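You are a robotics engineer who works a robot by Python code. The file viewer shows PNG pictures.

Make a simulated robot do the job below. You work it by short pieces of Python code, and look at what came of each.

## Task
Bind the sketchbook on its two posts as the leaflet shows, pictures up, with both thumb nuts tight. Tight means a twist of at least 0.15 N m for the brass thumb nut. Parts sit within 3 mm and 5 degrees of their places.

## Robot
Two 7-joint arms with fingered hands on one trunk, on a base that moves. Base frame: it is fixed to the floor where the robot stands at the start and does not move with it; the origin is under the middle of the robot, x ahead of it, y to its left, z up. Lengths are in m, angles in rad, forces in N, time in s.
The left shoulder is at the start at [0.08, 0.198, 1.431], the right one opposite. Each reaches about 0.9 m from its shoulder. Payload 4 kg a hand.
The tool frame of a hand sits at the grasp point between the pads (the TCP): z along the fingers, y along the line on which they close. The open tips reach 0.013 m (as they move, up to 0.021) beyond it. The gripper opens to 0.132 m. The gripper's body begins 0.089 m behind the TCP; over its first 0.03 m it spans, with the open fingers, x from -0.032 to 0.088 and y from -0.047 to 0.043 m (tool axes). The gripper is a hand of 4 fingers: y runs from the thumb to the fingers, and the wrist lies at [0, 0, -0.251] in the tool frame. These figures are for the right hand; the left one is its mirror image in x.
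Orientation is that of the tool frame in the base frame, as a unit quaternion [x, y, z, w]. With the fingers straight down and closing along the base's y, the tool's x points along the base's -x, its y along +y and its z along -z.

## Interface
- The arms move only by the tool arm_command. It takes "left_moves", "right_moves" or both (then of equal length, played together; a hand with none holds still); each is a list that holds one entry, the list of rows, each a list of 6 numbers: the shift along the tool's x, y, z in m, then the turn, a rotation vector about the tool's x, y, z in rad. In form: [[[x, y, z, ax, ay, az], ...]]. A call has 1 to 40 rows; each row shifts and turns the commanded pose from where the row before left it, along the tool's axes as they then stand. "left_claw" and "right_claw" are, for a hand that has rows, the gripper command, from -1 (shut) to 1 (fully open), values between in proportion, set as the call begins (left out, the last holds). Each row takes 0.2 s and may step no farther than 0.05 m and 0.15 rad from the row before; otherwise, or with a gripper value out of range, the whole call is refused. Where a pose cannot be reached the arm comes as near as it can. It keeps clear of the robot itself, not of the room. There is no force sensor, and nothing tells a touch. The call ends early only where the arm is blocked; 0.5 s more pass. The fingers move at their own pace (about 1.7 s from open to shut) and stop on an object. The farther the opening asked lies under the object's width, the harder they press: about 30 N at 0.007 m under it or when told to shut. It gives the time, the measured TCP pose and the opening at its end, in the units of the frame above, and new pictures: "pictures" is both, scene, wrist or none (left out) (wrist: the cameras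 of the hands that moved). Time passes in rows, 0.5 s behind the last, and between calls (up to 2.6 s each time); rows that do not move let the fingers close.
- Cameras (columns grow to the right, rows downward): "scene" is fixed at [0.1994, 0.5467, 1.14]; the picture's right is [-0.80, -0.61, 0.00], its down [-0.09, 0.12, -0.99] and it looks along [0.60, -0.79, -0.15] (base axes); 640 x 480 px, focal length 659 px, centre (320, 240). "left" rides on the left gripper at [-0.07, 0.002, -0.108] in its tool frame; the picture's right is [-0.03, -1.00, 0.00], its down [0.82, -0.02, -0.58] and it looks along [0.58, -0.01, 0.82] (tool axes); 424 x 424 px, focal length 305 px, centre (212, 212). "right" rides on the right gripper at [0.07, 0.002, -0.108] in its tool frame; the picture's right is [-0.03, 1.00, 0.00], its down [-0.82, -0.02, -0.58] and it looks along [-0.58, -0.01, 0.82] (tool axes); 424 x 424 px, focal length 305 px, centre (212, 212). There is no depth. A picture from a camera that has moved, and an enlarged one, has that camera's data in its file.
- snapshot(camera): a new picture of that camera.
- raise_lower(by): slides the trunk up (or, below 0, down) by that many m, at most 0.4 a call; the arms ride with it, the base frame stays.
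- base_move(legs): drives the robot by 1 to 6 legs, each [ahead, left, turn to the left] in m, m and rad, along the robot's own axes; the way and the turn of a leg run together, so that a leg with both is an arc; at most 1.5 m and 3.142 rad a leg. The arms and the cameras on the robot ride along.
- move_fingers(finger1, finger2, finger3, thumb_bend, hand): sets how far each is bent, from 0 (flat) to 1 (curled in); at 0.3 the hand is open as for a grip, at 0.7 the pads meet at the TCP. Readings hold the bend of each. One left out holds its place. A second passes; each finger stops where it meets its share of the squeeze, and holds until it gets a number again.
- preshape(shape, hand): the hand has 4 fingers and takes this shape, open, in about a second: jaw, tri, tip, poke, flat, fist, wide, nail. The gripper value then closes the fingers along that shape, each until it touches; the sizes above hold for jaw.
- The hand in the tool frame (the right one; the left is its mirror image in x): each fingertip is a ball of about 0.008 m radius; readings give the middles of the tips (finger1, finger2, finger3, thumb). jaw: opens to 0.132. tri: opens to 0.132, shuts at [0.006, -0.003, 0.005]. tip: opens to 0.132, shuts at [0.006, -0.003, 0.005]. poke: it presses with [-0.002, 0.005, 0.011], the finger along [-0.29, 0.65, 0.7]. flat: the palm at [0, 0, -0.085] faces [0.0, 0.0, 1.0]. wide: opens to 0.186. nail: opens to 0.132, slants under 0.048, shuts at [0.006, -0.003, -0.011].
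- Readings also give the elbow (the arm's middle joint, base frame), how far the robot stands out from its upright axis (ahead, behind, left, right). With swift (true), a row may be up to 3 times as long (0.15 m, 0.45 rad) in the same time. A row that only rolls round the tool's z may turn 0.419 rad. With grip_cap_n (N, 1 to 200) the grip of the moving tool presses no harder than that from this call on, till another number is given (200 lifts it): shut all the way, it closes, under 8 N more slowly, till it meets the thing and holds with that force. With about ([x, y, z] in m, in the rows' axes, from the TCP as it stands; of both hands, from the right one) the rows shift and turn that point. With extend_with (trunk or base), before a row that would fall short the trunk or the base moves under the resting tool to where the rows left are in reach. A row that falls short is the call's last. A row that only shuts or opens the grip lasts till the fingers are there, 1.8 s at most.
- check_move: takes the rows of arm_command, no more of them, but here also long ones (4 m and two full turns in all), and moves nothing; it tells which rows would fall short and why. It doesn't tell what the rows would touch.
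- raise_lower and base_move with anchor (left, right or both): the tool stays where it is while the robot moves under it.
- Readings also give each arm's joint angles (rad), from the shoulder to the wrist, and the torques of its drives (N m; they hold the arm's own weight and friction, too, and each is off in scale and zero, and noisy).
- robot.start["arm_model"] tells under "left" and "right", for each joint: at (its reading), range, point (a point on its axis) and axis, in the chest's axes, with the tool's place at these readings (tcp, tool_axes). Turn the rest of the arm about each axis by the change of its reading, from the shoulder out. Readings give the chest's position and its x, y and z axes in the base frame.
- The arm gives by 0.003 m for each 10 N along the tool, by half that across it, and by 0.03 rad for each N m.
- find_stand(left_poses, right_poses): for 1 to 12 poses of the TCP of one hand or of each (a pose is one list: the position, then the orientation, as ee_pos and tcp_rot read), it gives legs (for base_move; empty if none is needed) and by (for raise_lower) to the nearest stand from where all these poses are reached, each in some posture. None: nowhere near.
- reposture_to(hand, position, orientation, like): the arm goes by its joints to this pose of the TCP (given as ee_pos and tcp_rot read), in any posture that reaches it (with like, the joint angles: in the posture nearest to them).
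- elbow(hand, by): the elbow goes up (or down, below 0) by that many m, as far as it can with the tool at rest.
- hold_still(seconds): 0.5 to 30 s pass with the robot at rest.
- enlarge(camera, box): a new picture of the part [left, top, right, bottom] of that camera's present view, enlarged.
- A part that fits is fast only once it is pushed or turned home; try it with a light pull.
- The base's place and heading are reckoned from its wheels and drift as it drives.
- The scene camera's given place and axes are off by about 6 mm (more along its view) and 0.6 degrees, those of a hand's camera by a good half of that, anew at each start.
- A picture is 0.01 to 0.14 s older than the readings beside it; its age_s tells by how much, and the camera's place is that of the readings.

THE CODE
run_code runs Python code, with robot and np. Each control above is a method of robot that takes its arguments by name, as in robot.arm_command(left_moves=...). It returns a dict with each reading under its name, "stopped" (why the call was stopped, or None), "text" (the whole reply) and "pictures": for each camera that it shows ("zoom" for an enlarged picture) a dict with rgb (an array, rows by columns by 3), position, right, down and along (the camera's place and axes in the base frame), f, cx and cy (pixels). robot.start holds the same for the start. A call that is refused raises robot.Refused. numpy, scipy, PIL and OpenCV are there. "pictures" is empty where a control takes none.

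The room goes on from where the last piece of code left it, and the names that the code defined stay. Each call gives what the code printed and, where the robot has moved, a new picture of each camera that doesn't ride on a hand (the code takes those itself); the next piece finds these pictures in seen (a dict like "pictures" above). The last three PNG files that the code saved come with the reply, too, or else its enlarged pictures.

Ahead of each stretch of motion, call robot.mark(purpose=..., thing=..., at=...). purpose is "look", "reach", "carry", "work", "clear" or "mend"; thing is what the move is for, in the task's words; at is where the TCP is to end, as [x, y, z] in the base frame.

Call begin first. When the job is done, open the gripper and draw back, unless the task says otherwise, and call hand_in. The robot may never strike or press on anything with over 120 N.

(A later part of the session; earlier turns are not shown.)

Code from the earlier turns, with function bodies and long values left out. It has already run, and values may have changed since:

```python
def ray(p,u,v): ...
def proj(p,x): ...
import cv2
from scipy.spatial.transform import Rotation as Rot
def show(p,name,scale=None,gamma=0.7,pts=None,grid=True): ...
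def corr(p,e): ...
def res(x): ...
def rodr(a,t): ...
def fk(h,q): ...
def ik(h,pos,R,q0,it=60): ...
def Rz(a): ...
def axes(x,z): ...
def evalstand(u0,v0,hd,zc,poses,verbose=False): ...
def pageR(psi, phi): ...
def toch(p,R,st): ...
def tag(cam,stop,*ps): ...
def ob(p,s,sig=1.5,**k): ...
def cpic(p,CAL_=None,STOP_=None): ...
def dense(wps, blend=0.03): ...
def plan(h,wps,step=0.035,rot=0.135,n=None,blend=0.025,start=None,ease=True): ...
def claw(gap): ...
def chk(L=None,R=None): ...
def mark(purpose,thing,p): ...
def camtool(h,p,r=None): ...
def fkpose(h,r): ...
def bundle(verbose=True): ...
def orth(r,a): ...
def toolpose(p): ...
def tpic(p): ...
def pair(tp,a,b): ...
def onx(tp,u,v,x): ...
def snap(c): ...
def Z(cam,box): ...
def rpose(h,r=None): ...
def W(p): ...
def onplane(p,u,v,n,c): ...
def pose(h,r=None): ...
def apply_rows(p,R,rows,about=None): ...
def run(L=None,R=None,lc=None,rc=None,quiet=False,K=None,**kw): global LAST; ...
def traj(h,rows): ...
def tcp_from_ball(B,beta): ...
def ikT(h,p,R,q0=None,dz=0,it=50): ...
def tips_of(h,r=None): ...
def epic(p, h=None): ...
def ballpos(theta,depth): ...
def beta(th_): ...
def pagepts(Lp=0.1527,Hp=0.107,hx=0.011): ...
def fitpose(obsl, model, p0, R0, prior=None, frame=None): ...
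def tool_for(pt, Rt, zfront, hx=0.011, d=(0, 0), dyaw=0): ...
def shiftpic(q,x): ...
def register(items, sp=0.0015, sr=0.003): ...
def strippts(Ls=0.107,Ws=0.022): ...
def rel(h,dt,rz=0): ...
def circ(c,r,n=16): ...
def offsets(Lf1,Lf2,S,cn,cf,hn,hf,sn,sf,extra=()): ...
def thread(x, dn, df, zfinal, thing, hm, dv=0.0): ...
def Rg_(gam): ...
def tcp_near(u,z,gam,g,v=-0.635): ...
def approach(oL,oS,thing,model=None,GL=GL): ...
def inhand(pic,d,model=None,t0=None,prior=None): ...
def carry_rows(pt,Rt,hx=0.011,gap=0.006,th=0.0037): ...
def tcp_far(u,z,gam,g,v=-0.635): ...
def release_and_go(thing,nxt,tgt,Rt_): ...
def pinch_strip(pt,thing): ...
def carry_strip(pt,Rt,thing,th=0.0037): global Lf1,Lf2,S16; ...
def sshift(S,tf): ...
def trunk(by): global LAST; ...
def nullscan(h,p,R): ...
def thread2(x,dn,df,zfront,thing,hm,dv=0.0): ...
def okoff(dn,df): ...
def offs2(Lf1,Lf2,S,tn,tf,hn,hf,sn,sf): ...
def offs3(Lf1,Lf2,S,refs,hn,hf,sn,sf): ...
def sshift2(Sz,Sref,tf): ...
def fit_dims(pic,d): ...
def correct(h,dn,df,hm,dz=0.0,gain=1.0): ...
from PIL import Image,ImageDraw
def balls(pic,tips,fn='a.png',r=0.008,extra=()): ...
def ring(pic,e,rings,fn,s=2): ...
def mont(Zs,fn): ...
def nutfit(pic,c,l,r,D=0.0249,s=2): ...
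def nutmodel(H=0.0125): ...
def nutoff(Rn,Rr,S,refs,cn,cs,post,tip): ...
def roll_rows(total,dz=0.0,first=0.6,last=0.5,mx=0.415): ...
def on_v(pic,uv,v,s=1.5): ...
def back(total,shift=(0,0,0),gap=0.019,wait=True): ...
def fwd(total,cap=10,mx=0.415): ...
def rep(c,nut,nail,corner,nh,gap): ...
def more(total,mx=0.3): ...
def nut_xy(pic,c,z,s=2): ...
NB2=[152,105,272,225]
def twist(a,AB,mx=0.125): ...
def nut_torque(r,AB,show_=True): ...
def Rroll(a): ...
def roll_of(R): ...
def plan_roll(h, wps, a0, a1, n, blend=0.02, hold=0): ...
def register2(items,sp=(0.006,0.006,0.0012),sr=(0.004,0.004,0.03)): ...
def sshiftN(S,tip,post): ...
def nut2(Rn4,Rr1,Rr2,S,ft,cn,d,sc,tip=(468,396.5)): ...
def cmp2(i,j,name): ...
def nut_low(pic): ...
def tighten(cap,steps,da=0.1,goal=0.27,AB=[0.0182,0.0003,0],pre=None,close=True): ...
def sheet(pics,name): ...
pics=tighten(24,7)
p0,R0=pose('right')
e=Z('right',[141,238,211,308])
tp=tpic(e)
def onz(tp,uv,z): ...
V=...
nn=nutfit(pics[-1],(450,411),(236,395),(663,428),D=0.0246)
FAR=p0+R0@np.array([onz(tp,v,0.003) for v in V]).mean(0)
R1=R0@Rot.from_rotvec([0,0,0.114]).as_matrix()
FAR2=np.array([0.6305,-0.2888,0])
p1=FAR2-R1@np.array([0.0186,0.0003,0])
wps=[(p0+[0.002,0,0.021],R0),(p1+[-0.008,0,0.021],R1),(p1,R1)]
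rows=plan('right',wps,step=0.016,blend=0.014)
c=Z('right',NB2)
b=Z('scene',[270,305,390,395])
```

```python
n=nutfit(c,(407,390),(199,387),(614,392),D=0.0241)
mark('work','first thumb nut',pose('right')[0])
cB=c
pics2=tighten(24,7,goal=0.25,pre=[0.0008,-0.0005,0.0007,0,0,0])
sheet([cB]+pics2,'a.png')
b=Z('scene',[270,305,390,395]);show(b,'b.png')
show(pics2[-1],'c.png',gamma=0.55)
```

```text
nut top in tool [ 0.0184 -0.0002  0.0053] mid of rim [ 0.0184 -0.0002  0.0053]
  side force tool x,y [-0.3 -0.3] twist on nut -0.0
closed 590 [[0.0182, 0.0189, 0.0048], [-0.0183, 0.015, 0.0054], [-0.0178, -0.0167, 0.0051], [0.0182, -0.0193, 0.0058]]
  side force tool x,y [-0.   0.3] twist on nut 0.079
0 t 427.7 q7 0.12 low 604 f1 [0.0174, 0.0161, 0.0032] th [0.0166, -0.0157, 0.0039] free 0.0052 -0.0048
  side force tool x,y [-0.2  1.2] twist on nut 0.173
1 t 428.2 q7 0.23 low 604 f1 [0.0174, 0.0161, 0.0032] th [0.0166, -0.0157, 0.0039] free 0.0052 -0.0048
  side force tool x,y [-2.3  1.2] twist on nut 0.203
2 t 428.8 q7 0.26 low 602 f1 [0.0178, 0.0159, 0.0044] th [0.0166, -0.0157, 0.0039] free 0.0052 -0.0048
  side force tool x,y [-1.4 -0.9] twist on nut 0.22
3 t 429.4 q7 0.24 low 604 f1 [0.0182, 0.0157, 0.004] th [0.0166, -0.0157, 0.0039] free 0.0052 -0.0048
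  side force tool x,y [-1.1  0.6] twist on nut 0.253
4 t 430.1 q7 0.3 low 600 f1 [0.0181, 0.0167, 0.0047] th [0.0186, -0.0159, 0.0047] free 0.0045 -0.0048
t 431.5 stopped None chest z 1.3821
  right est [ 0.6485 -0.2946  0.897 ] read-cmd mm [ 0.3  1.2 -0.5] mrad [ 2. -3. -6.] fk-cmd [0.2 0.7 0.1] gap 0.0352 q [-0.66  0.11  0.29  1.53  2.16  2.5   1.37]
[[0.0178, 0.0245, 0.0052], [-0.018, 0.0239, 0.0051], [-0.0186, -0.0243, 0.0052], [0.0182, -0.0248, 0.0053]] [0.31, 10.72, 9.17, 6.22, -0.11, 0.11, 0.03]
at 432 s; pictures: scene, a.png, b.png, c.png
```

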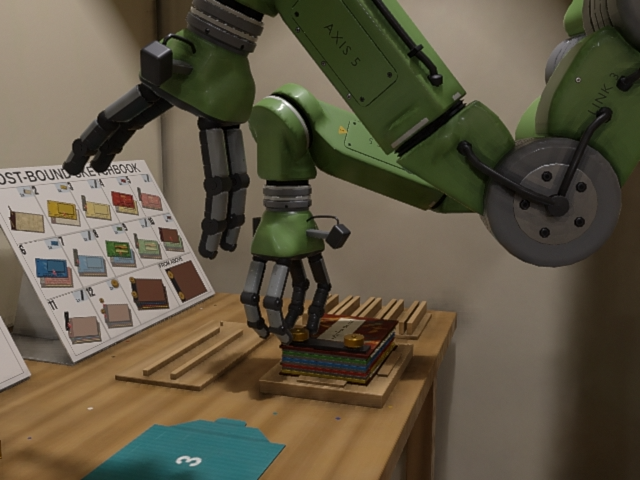

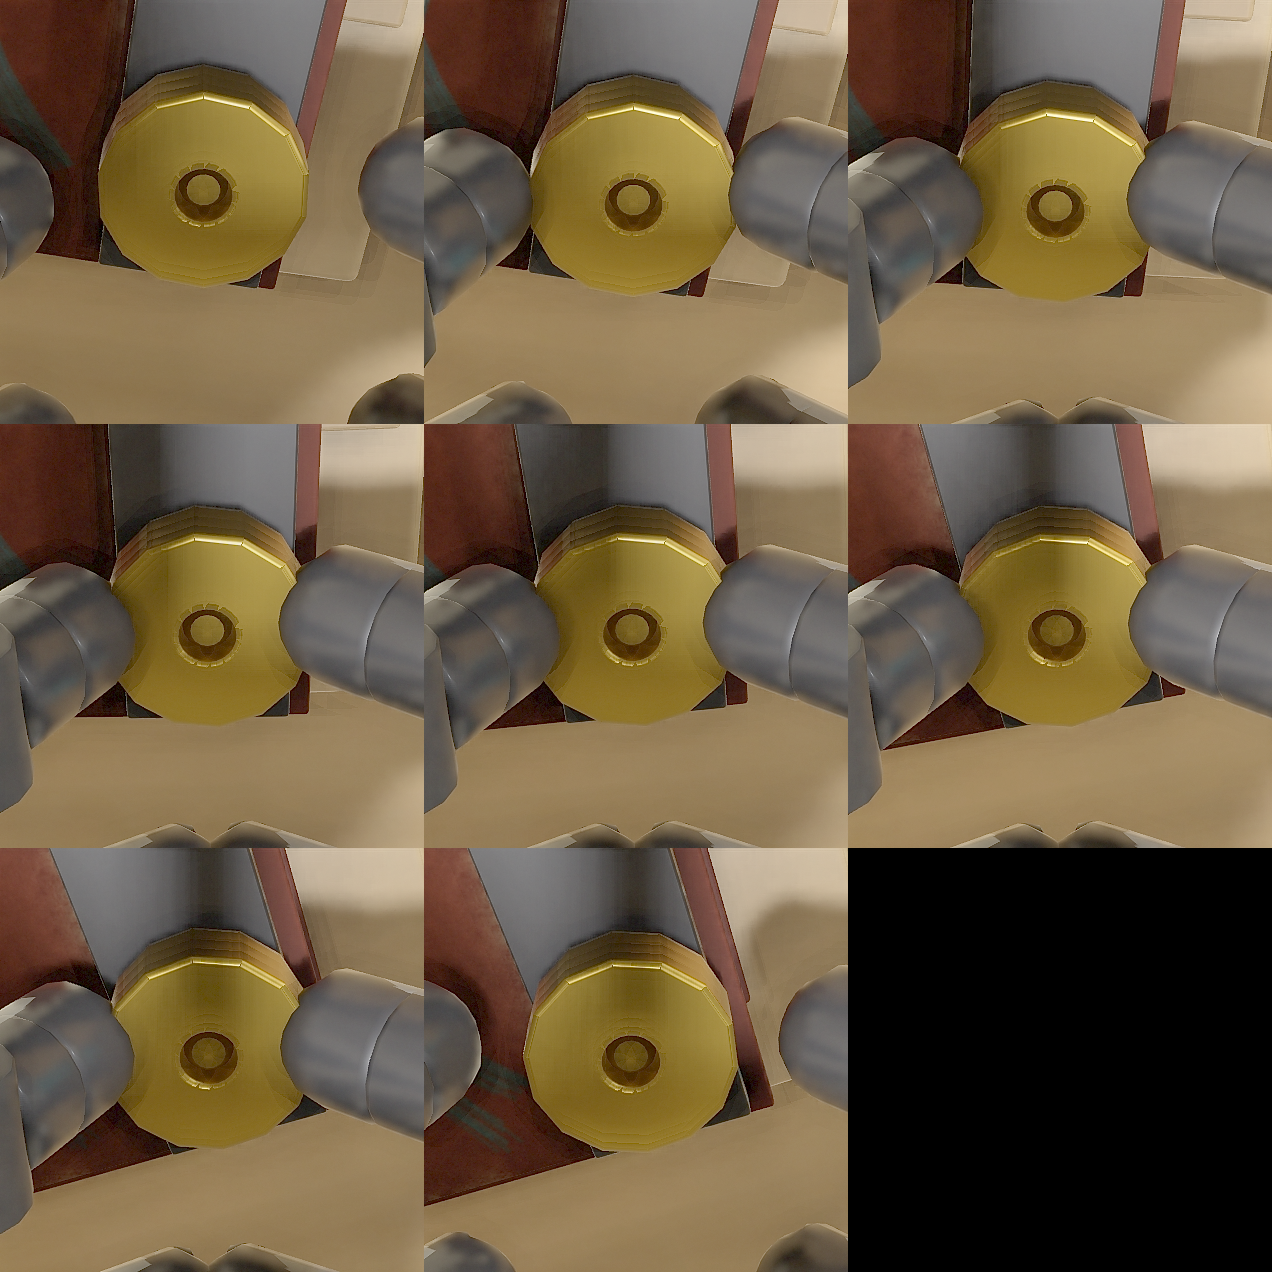

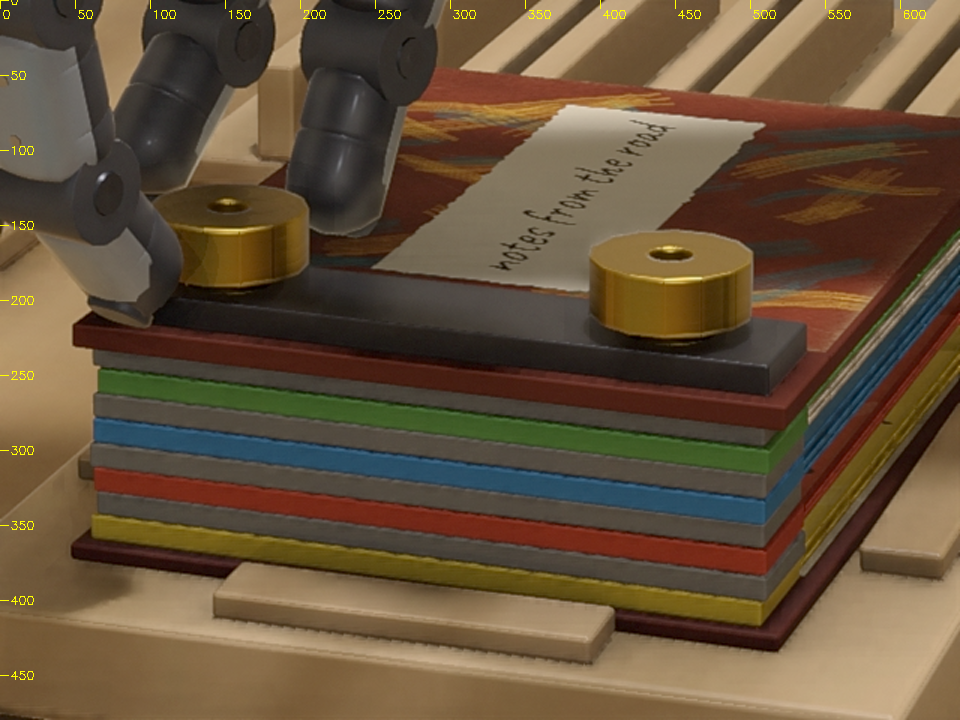

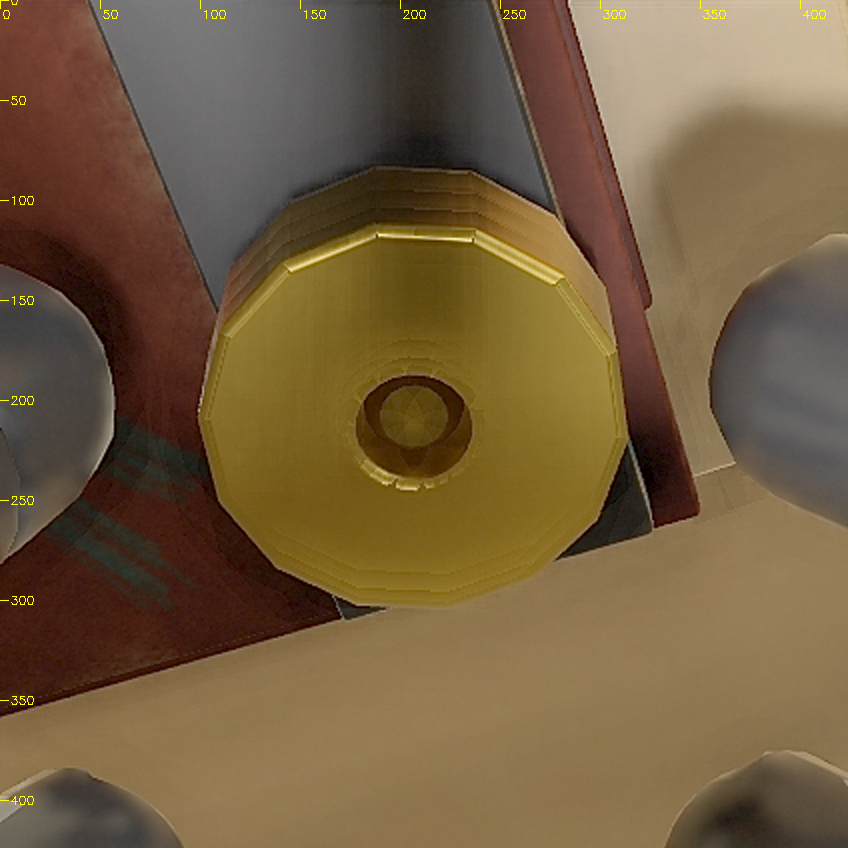

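```python
p0,R0=pose('right')
R1=R0@Rot.from_rotvec([0,0,0.144]).as_matrix()
p1=np.array([0.5588,-0.2868,0])-R1@np.array([0.0188,0.0003,0]);p1[2]=0.8972
wps=[(p0+[-0.002,0,0.021],R0),(p1+[0.006,0,0.021],R1),(p1,R1)]
rows=plan('right',wps,step=0.016,blend=0.014);print(len(rows),np.array([t[0] for t in traj('right',rows)]).round(4))
mark('reach','second thumb nut',p1)
r=run(None,rows,rc=claw(0.036))
c=Z('right',NB2);show(c,'c.png',gamma=0.55);print(nut_low(c),r["right joints allow a turn about the tool's z of"])
b=Z('scene',[270,305,390,395]);show(b,'b.png')
```

```text
8 [[ 0.6485 -0.2946  0.897 ]
 [ 0.6477 -0.2946  0.9054]
 [ 0.6398 -0.2947  0.9163]
 [ 0.6259 -0.2949  0.918 ]
 [ 0.6117 -0.2951  0.9181]
 [ 0.5976 -0.2953  0.9181]
 [ 0.5843 -0.2954  0.9143]
 [ 0.577  -0.2955  0.9026]
 [ 0.5755 -0.2955  0.8972]]
t 433.7 stopped None chest z 1.3821
  right est [ 0.5754 -0.2957  0.897 ] read-cmd mm [-0.5 -0.8 -0.7] mrad [-3.  4. -4.] fk-cmd [-0.3 -1.3  0.8] gap 0.0374 q [-0.75 -0.1   0.33  1.75  2.05  2.63  1.5 ]
(np.int64(594), np.float64(453.28565121412805)) [1.571, -4.887]
at 434 s; pictures: scene, c.png, b.png
```

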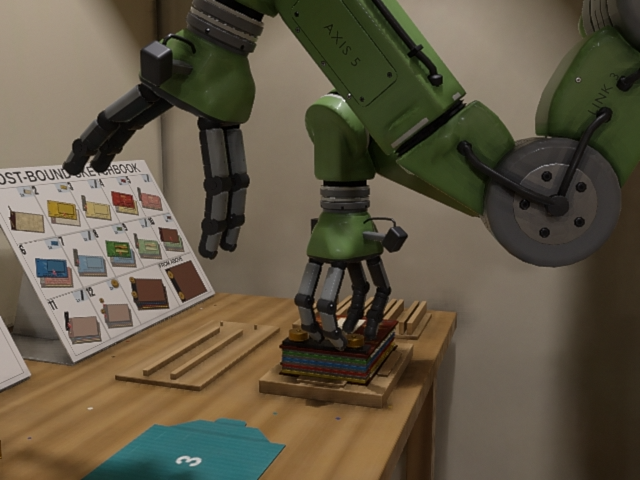

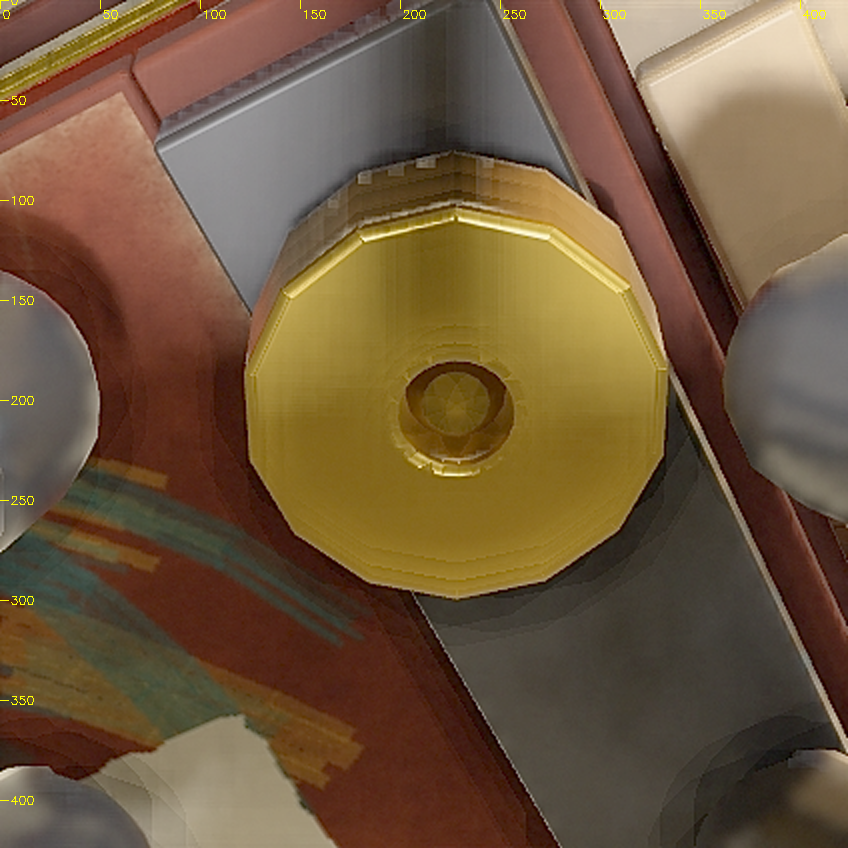

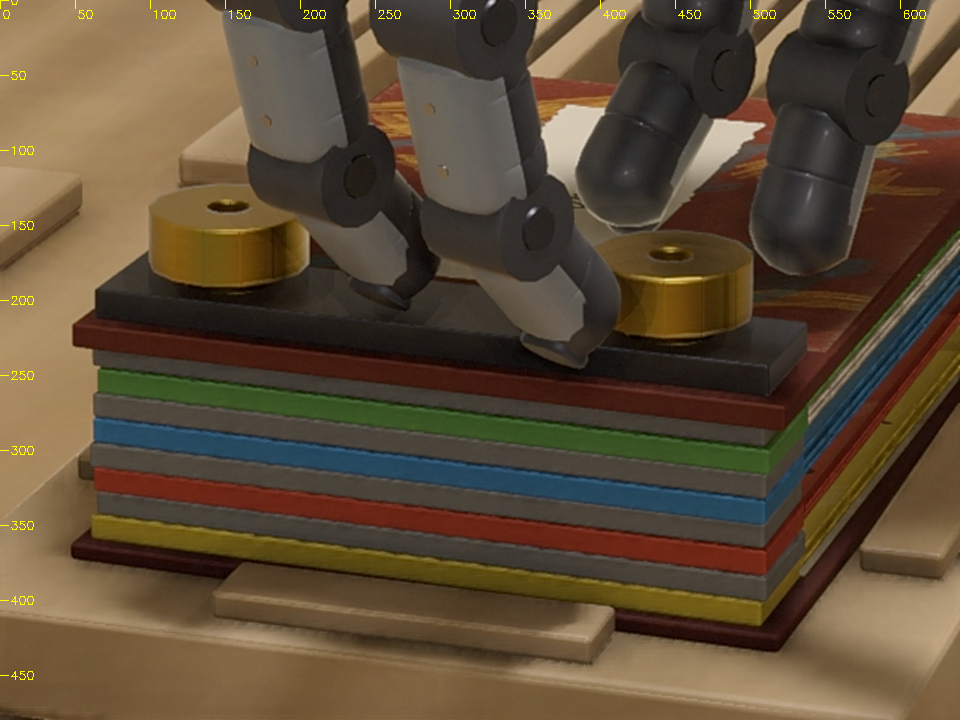

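```python
mark('work','second thumb nut',pose('right')[0])
cB=c
pics3=tighten(24,8,goal=0.25,pre=[-0.0003,0.0022,-0.0003,0,0,0])
sheet([cB]+pics3,'a.png')
b=Z('scene',[270,305,390,395]);show(b,'b.png')
show(pics3[-1],'c.png',gamma=0.55)
```

```text
side force tool x,y [ 0.9 -1.7] twist on nut 0.056
closed 594 [[0.0179, 0.0157, 0.0049], [-0.0184, 0.0067, 0.0006], [-0.0181, -0.0053, 0.0001], [0.0194, -0.0169, 0.0043]]
  side force tool x,y [-0.5  2.9] twist on nut 0.161
0 t 435.1 q7 0.25 low 596 f1 [0.0184, 0.0159, 0.0045] th [0.0181, -0.0164, 0.0036] free 0.0054 -0.0053
  side force tool x,y [-5.1  2.6] twist on nut -0.034
1 t 436.0 q7 0.05 low 630 f1 [0.0182, 0.0143, 0.0041] th [0.0192, -0.0158, 0.0041] free 0.0054 -0.0053
t 437.5 stopped None chest z 1.3813
  right est [ 0.5739 -0.2965  0.8979] read-cmd mm [ 1.2 -0.2 -0.4] mrad [ 0. -4. -6.] fk-cmd [-2.  -0.7 -0.3] gap 0.0356 q [-0.75 -0.09  0.3   1.78  2.05  2.64  1.7 ]
[[0.0183, 0.0244, 0.0044], [-0.0185, 0.024, 0.0056], [-0.018, -0.0247, 0.0043], [0.0173, -0.026, 0.0048]] [-0.04, 7.28, 7.85, 6.39, -0.08, 0.03, 0.08]
at 437 s; pictures: scene, a.png, b.png, c.png
```

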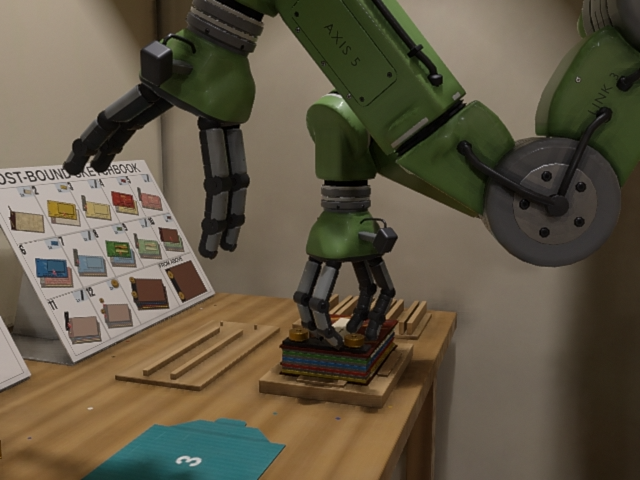

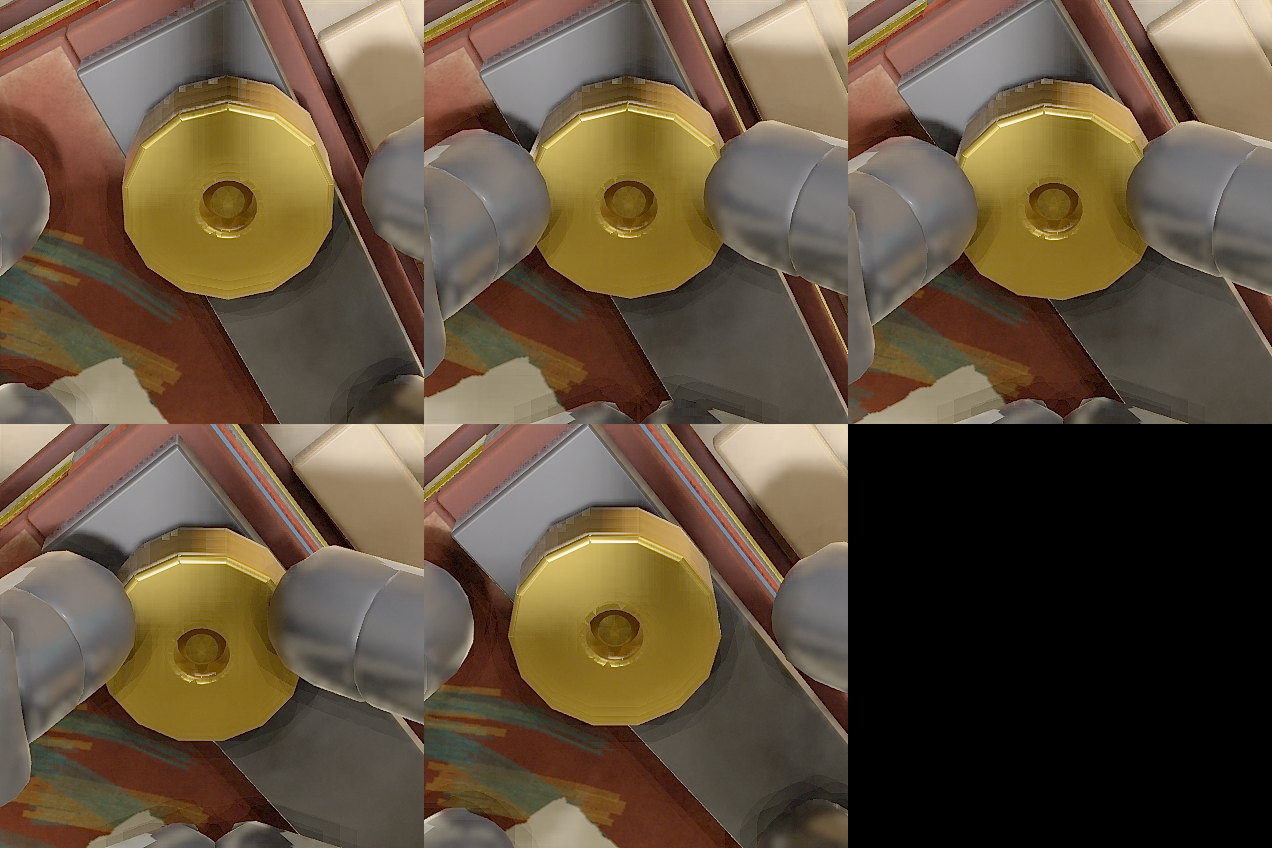

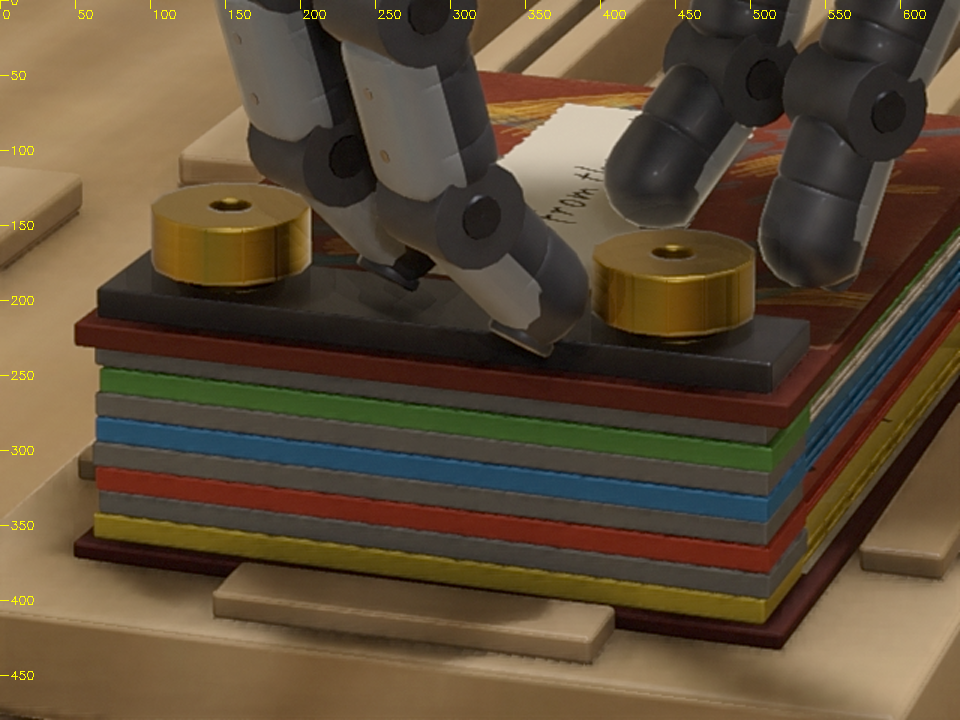

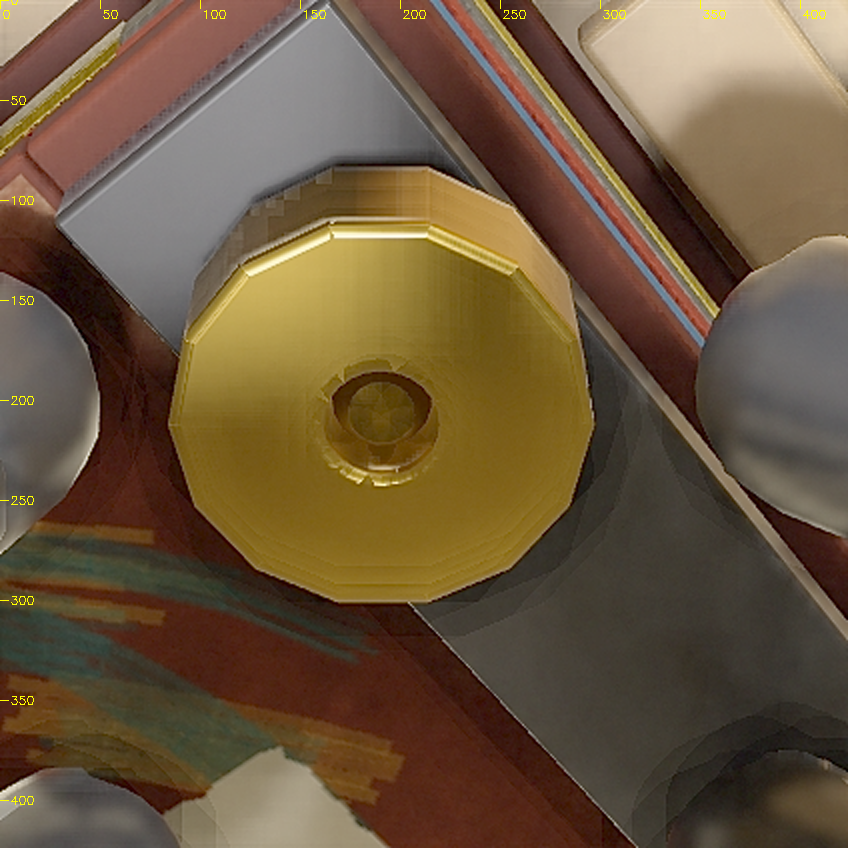

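```python
p0,R0=pose('right')
p1=np.array([0.56,-0.36,1.07])
rows=plan('right',[(p0+[0,0,0.07],R0),(p1,R0)],step=0.038,blend=0.03)
print(np.array([t[0] for t in traj('right',rows)]).round(3))
print(robot.check_move(right_moves=[rows])['text'][:400])
mark('clear','second thumb nut',p1)
r=run(None,rows,rc=1.0)
print(r['right_finger_gap'],r['left_finger_gap'])
b=Z('scene',[250,295,430,430]);show(b,'a.png')
d=snap('right');show(d,'b.png',gamma=0.65)
e=Z('scene',[0,150,230,370]);show(e,'c.png')
```

```text
[[ 0.574 -0.296  0.898]
 [ 0.574 -0.296  0.921]
 [ 0.573 -0.299  0.958]
 [ 0.57  -0.312  0.993]
 [ 0.566 -0.332  1.025]
 [ 0.562 -0.352  1.057]
 [ 0.56  -0.36   1.07 ]]
right hand would fall short: row 5, 6 (row 5: joint 3, 6 at its end (1 is at the shoulder); short by 0.014 m and 0.0 rad; no clear posture reaches the last pose from here; it does with the base -0.1 m ahead and 0.0 to the left; it does with the tool turned by [0.244, -0.087, 0.0] rad about the base axes; with extend_with the robot looks for a place from which the rows are in reach)
right fingertip
t 439.1 stopped None chest z 1.3813
  right est [ 0.563  -0.3456  1.0425] read-cmd mm [  3.   14.4 -27.5] mrad [ 0. -3. -5.] fk-cmd [ -1.2  14.6 -26.7] gap 0.132 q [-0.64 -0.8   1.65  1.22  1.83  2.88  1.36]
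0.132 0.1322
at 439 s; pictures: scene, a.png, b.png, c.png
```

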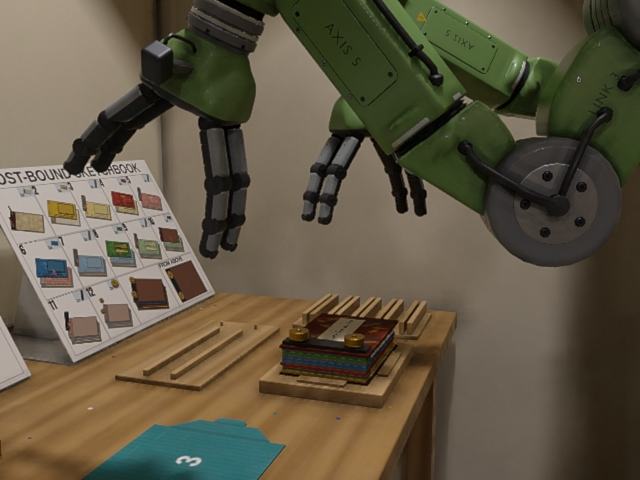

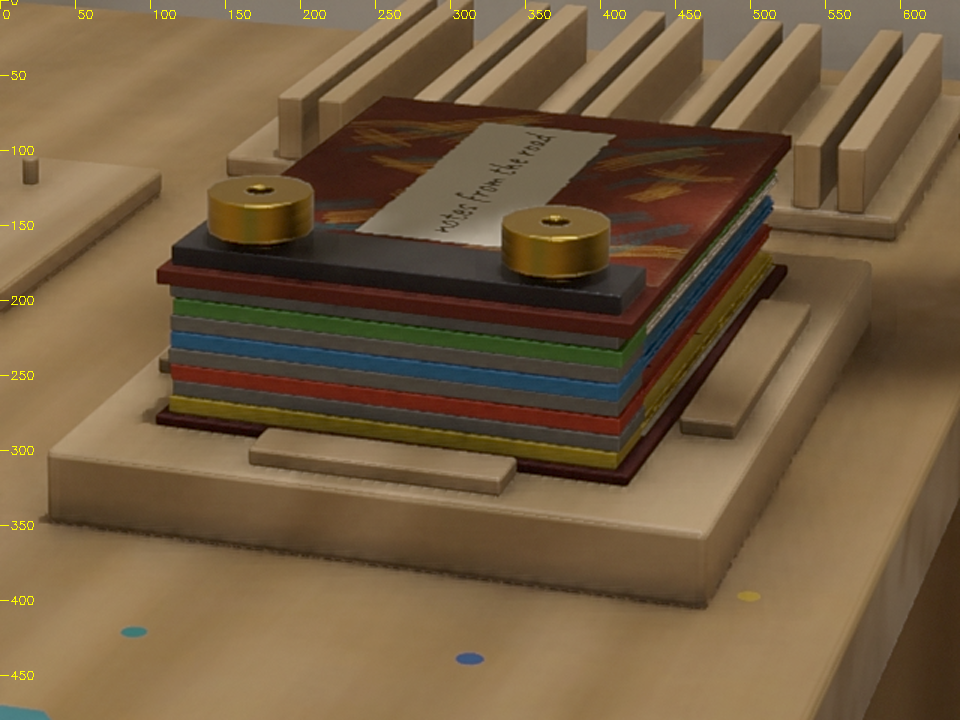

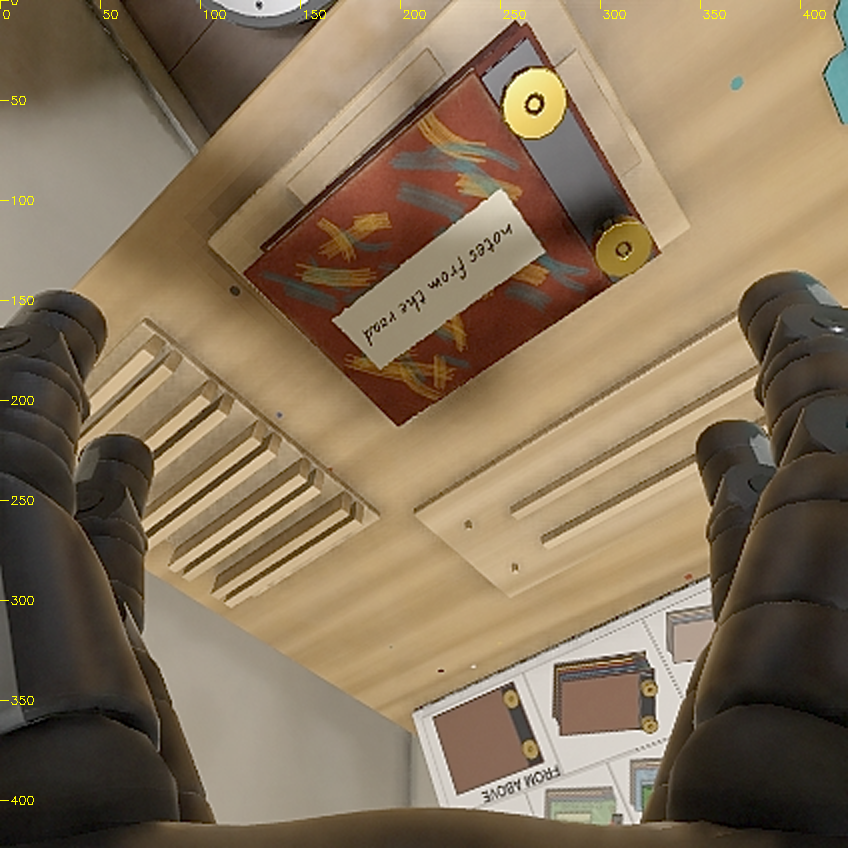

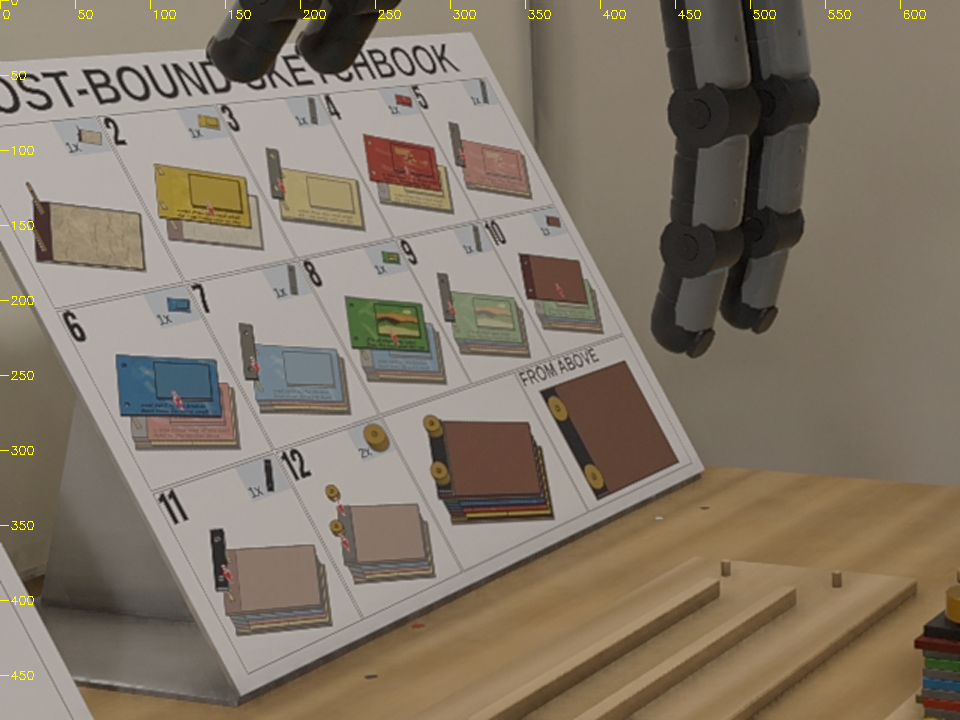

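```python
s0=robot.start['pictures']['scene']['rgb'];s1=snap('scene')['rgb']
g=lambda im:((im/255.)**0.7*255).astype(np.uint8)
Image.fromarray(np.hstack([g(s0),g(s1)])).save('a.png')
cr=lambda im:cv2.resize(g(im)[295:415,250:430],None,fx=6,fy=6,interpolation=cv2.INTER_CUBIC)
im=np.vstack([cr(s0),cr(s1)])
for x in range(0,im.shape[1],60): im[::6,x]=(0,255,255)
Image.fromarray(im).save('b.png')
f=Z('right',[110,0,350,240]);show(f,'c.png',gamma=0.7)
```

```text
at 439 s; pictures: a.png, b.png, c.png
```

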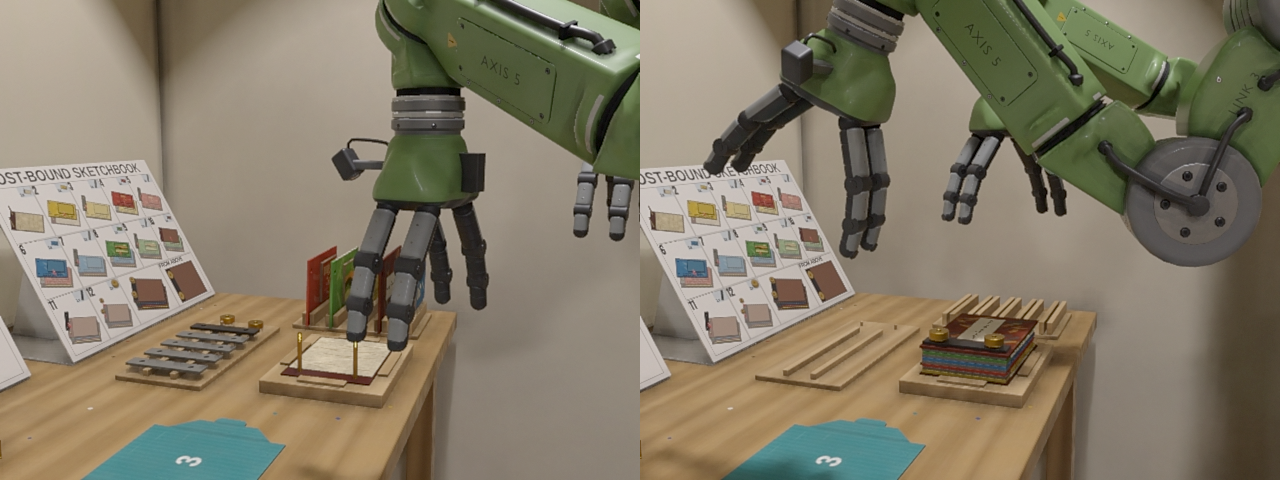

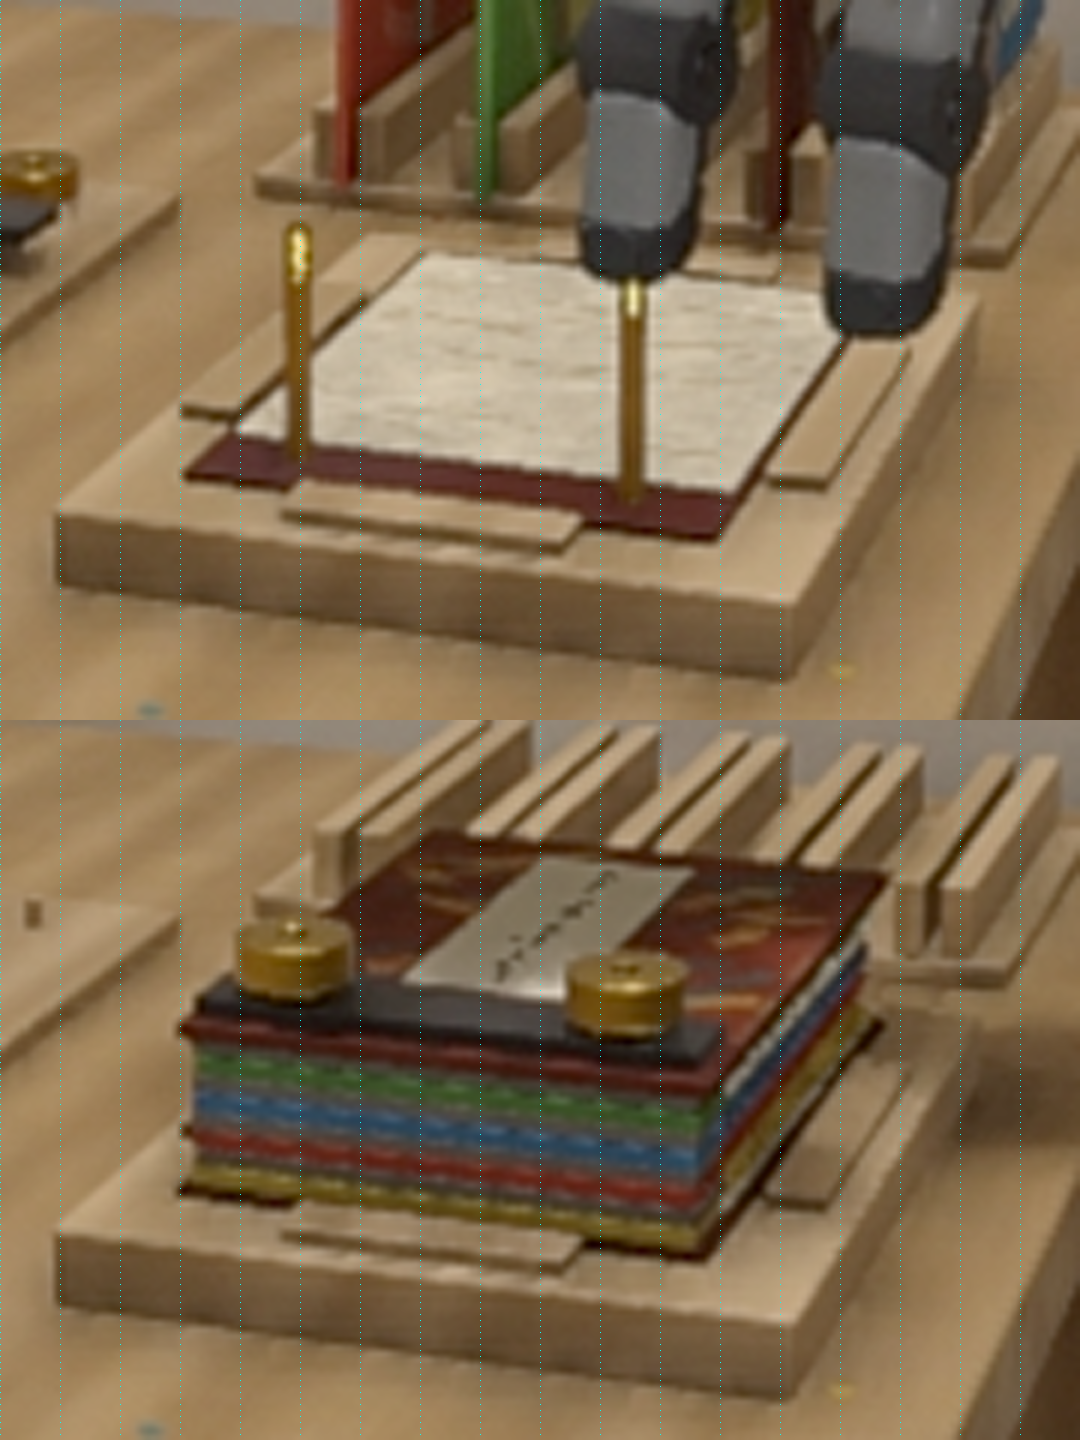

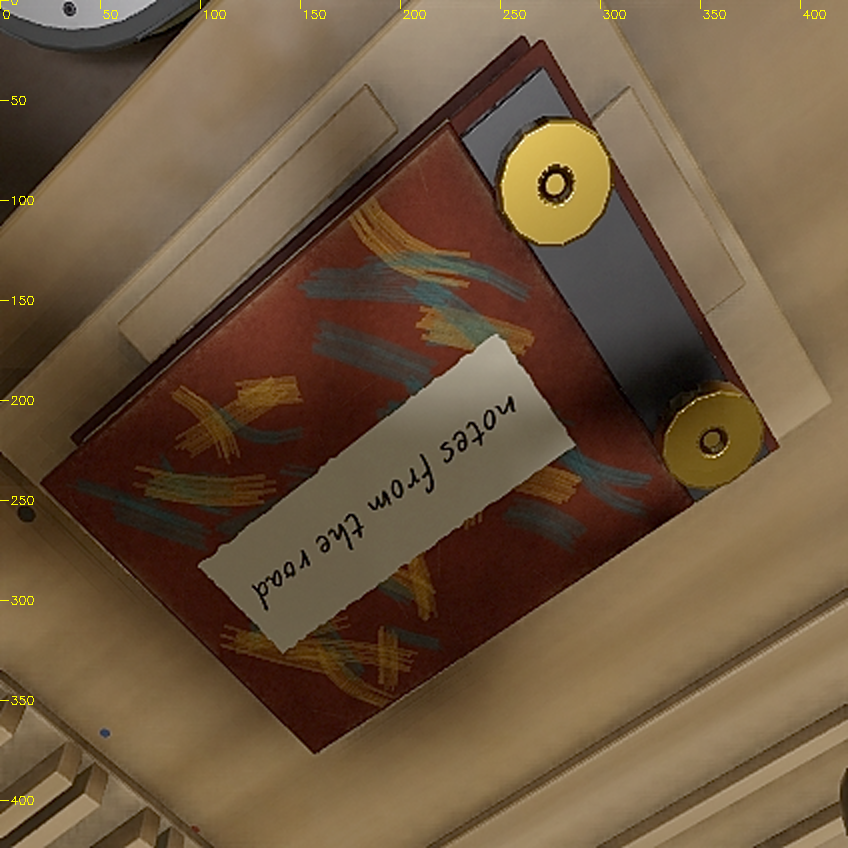

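Request:
hand_in()

```text
Handed in.
```

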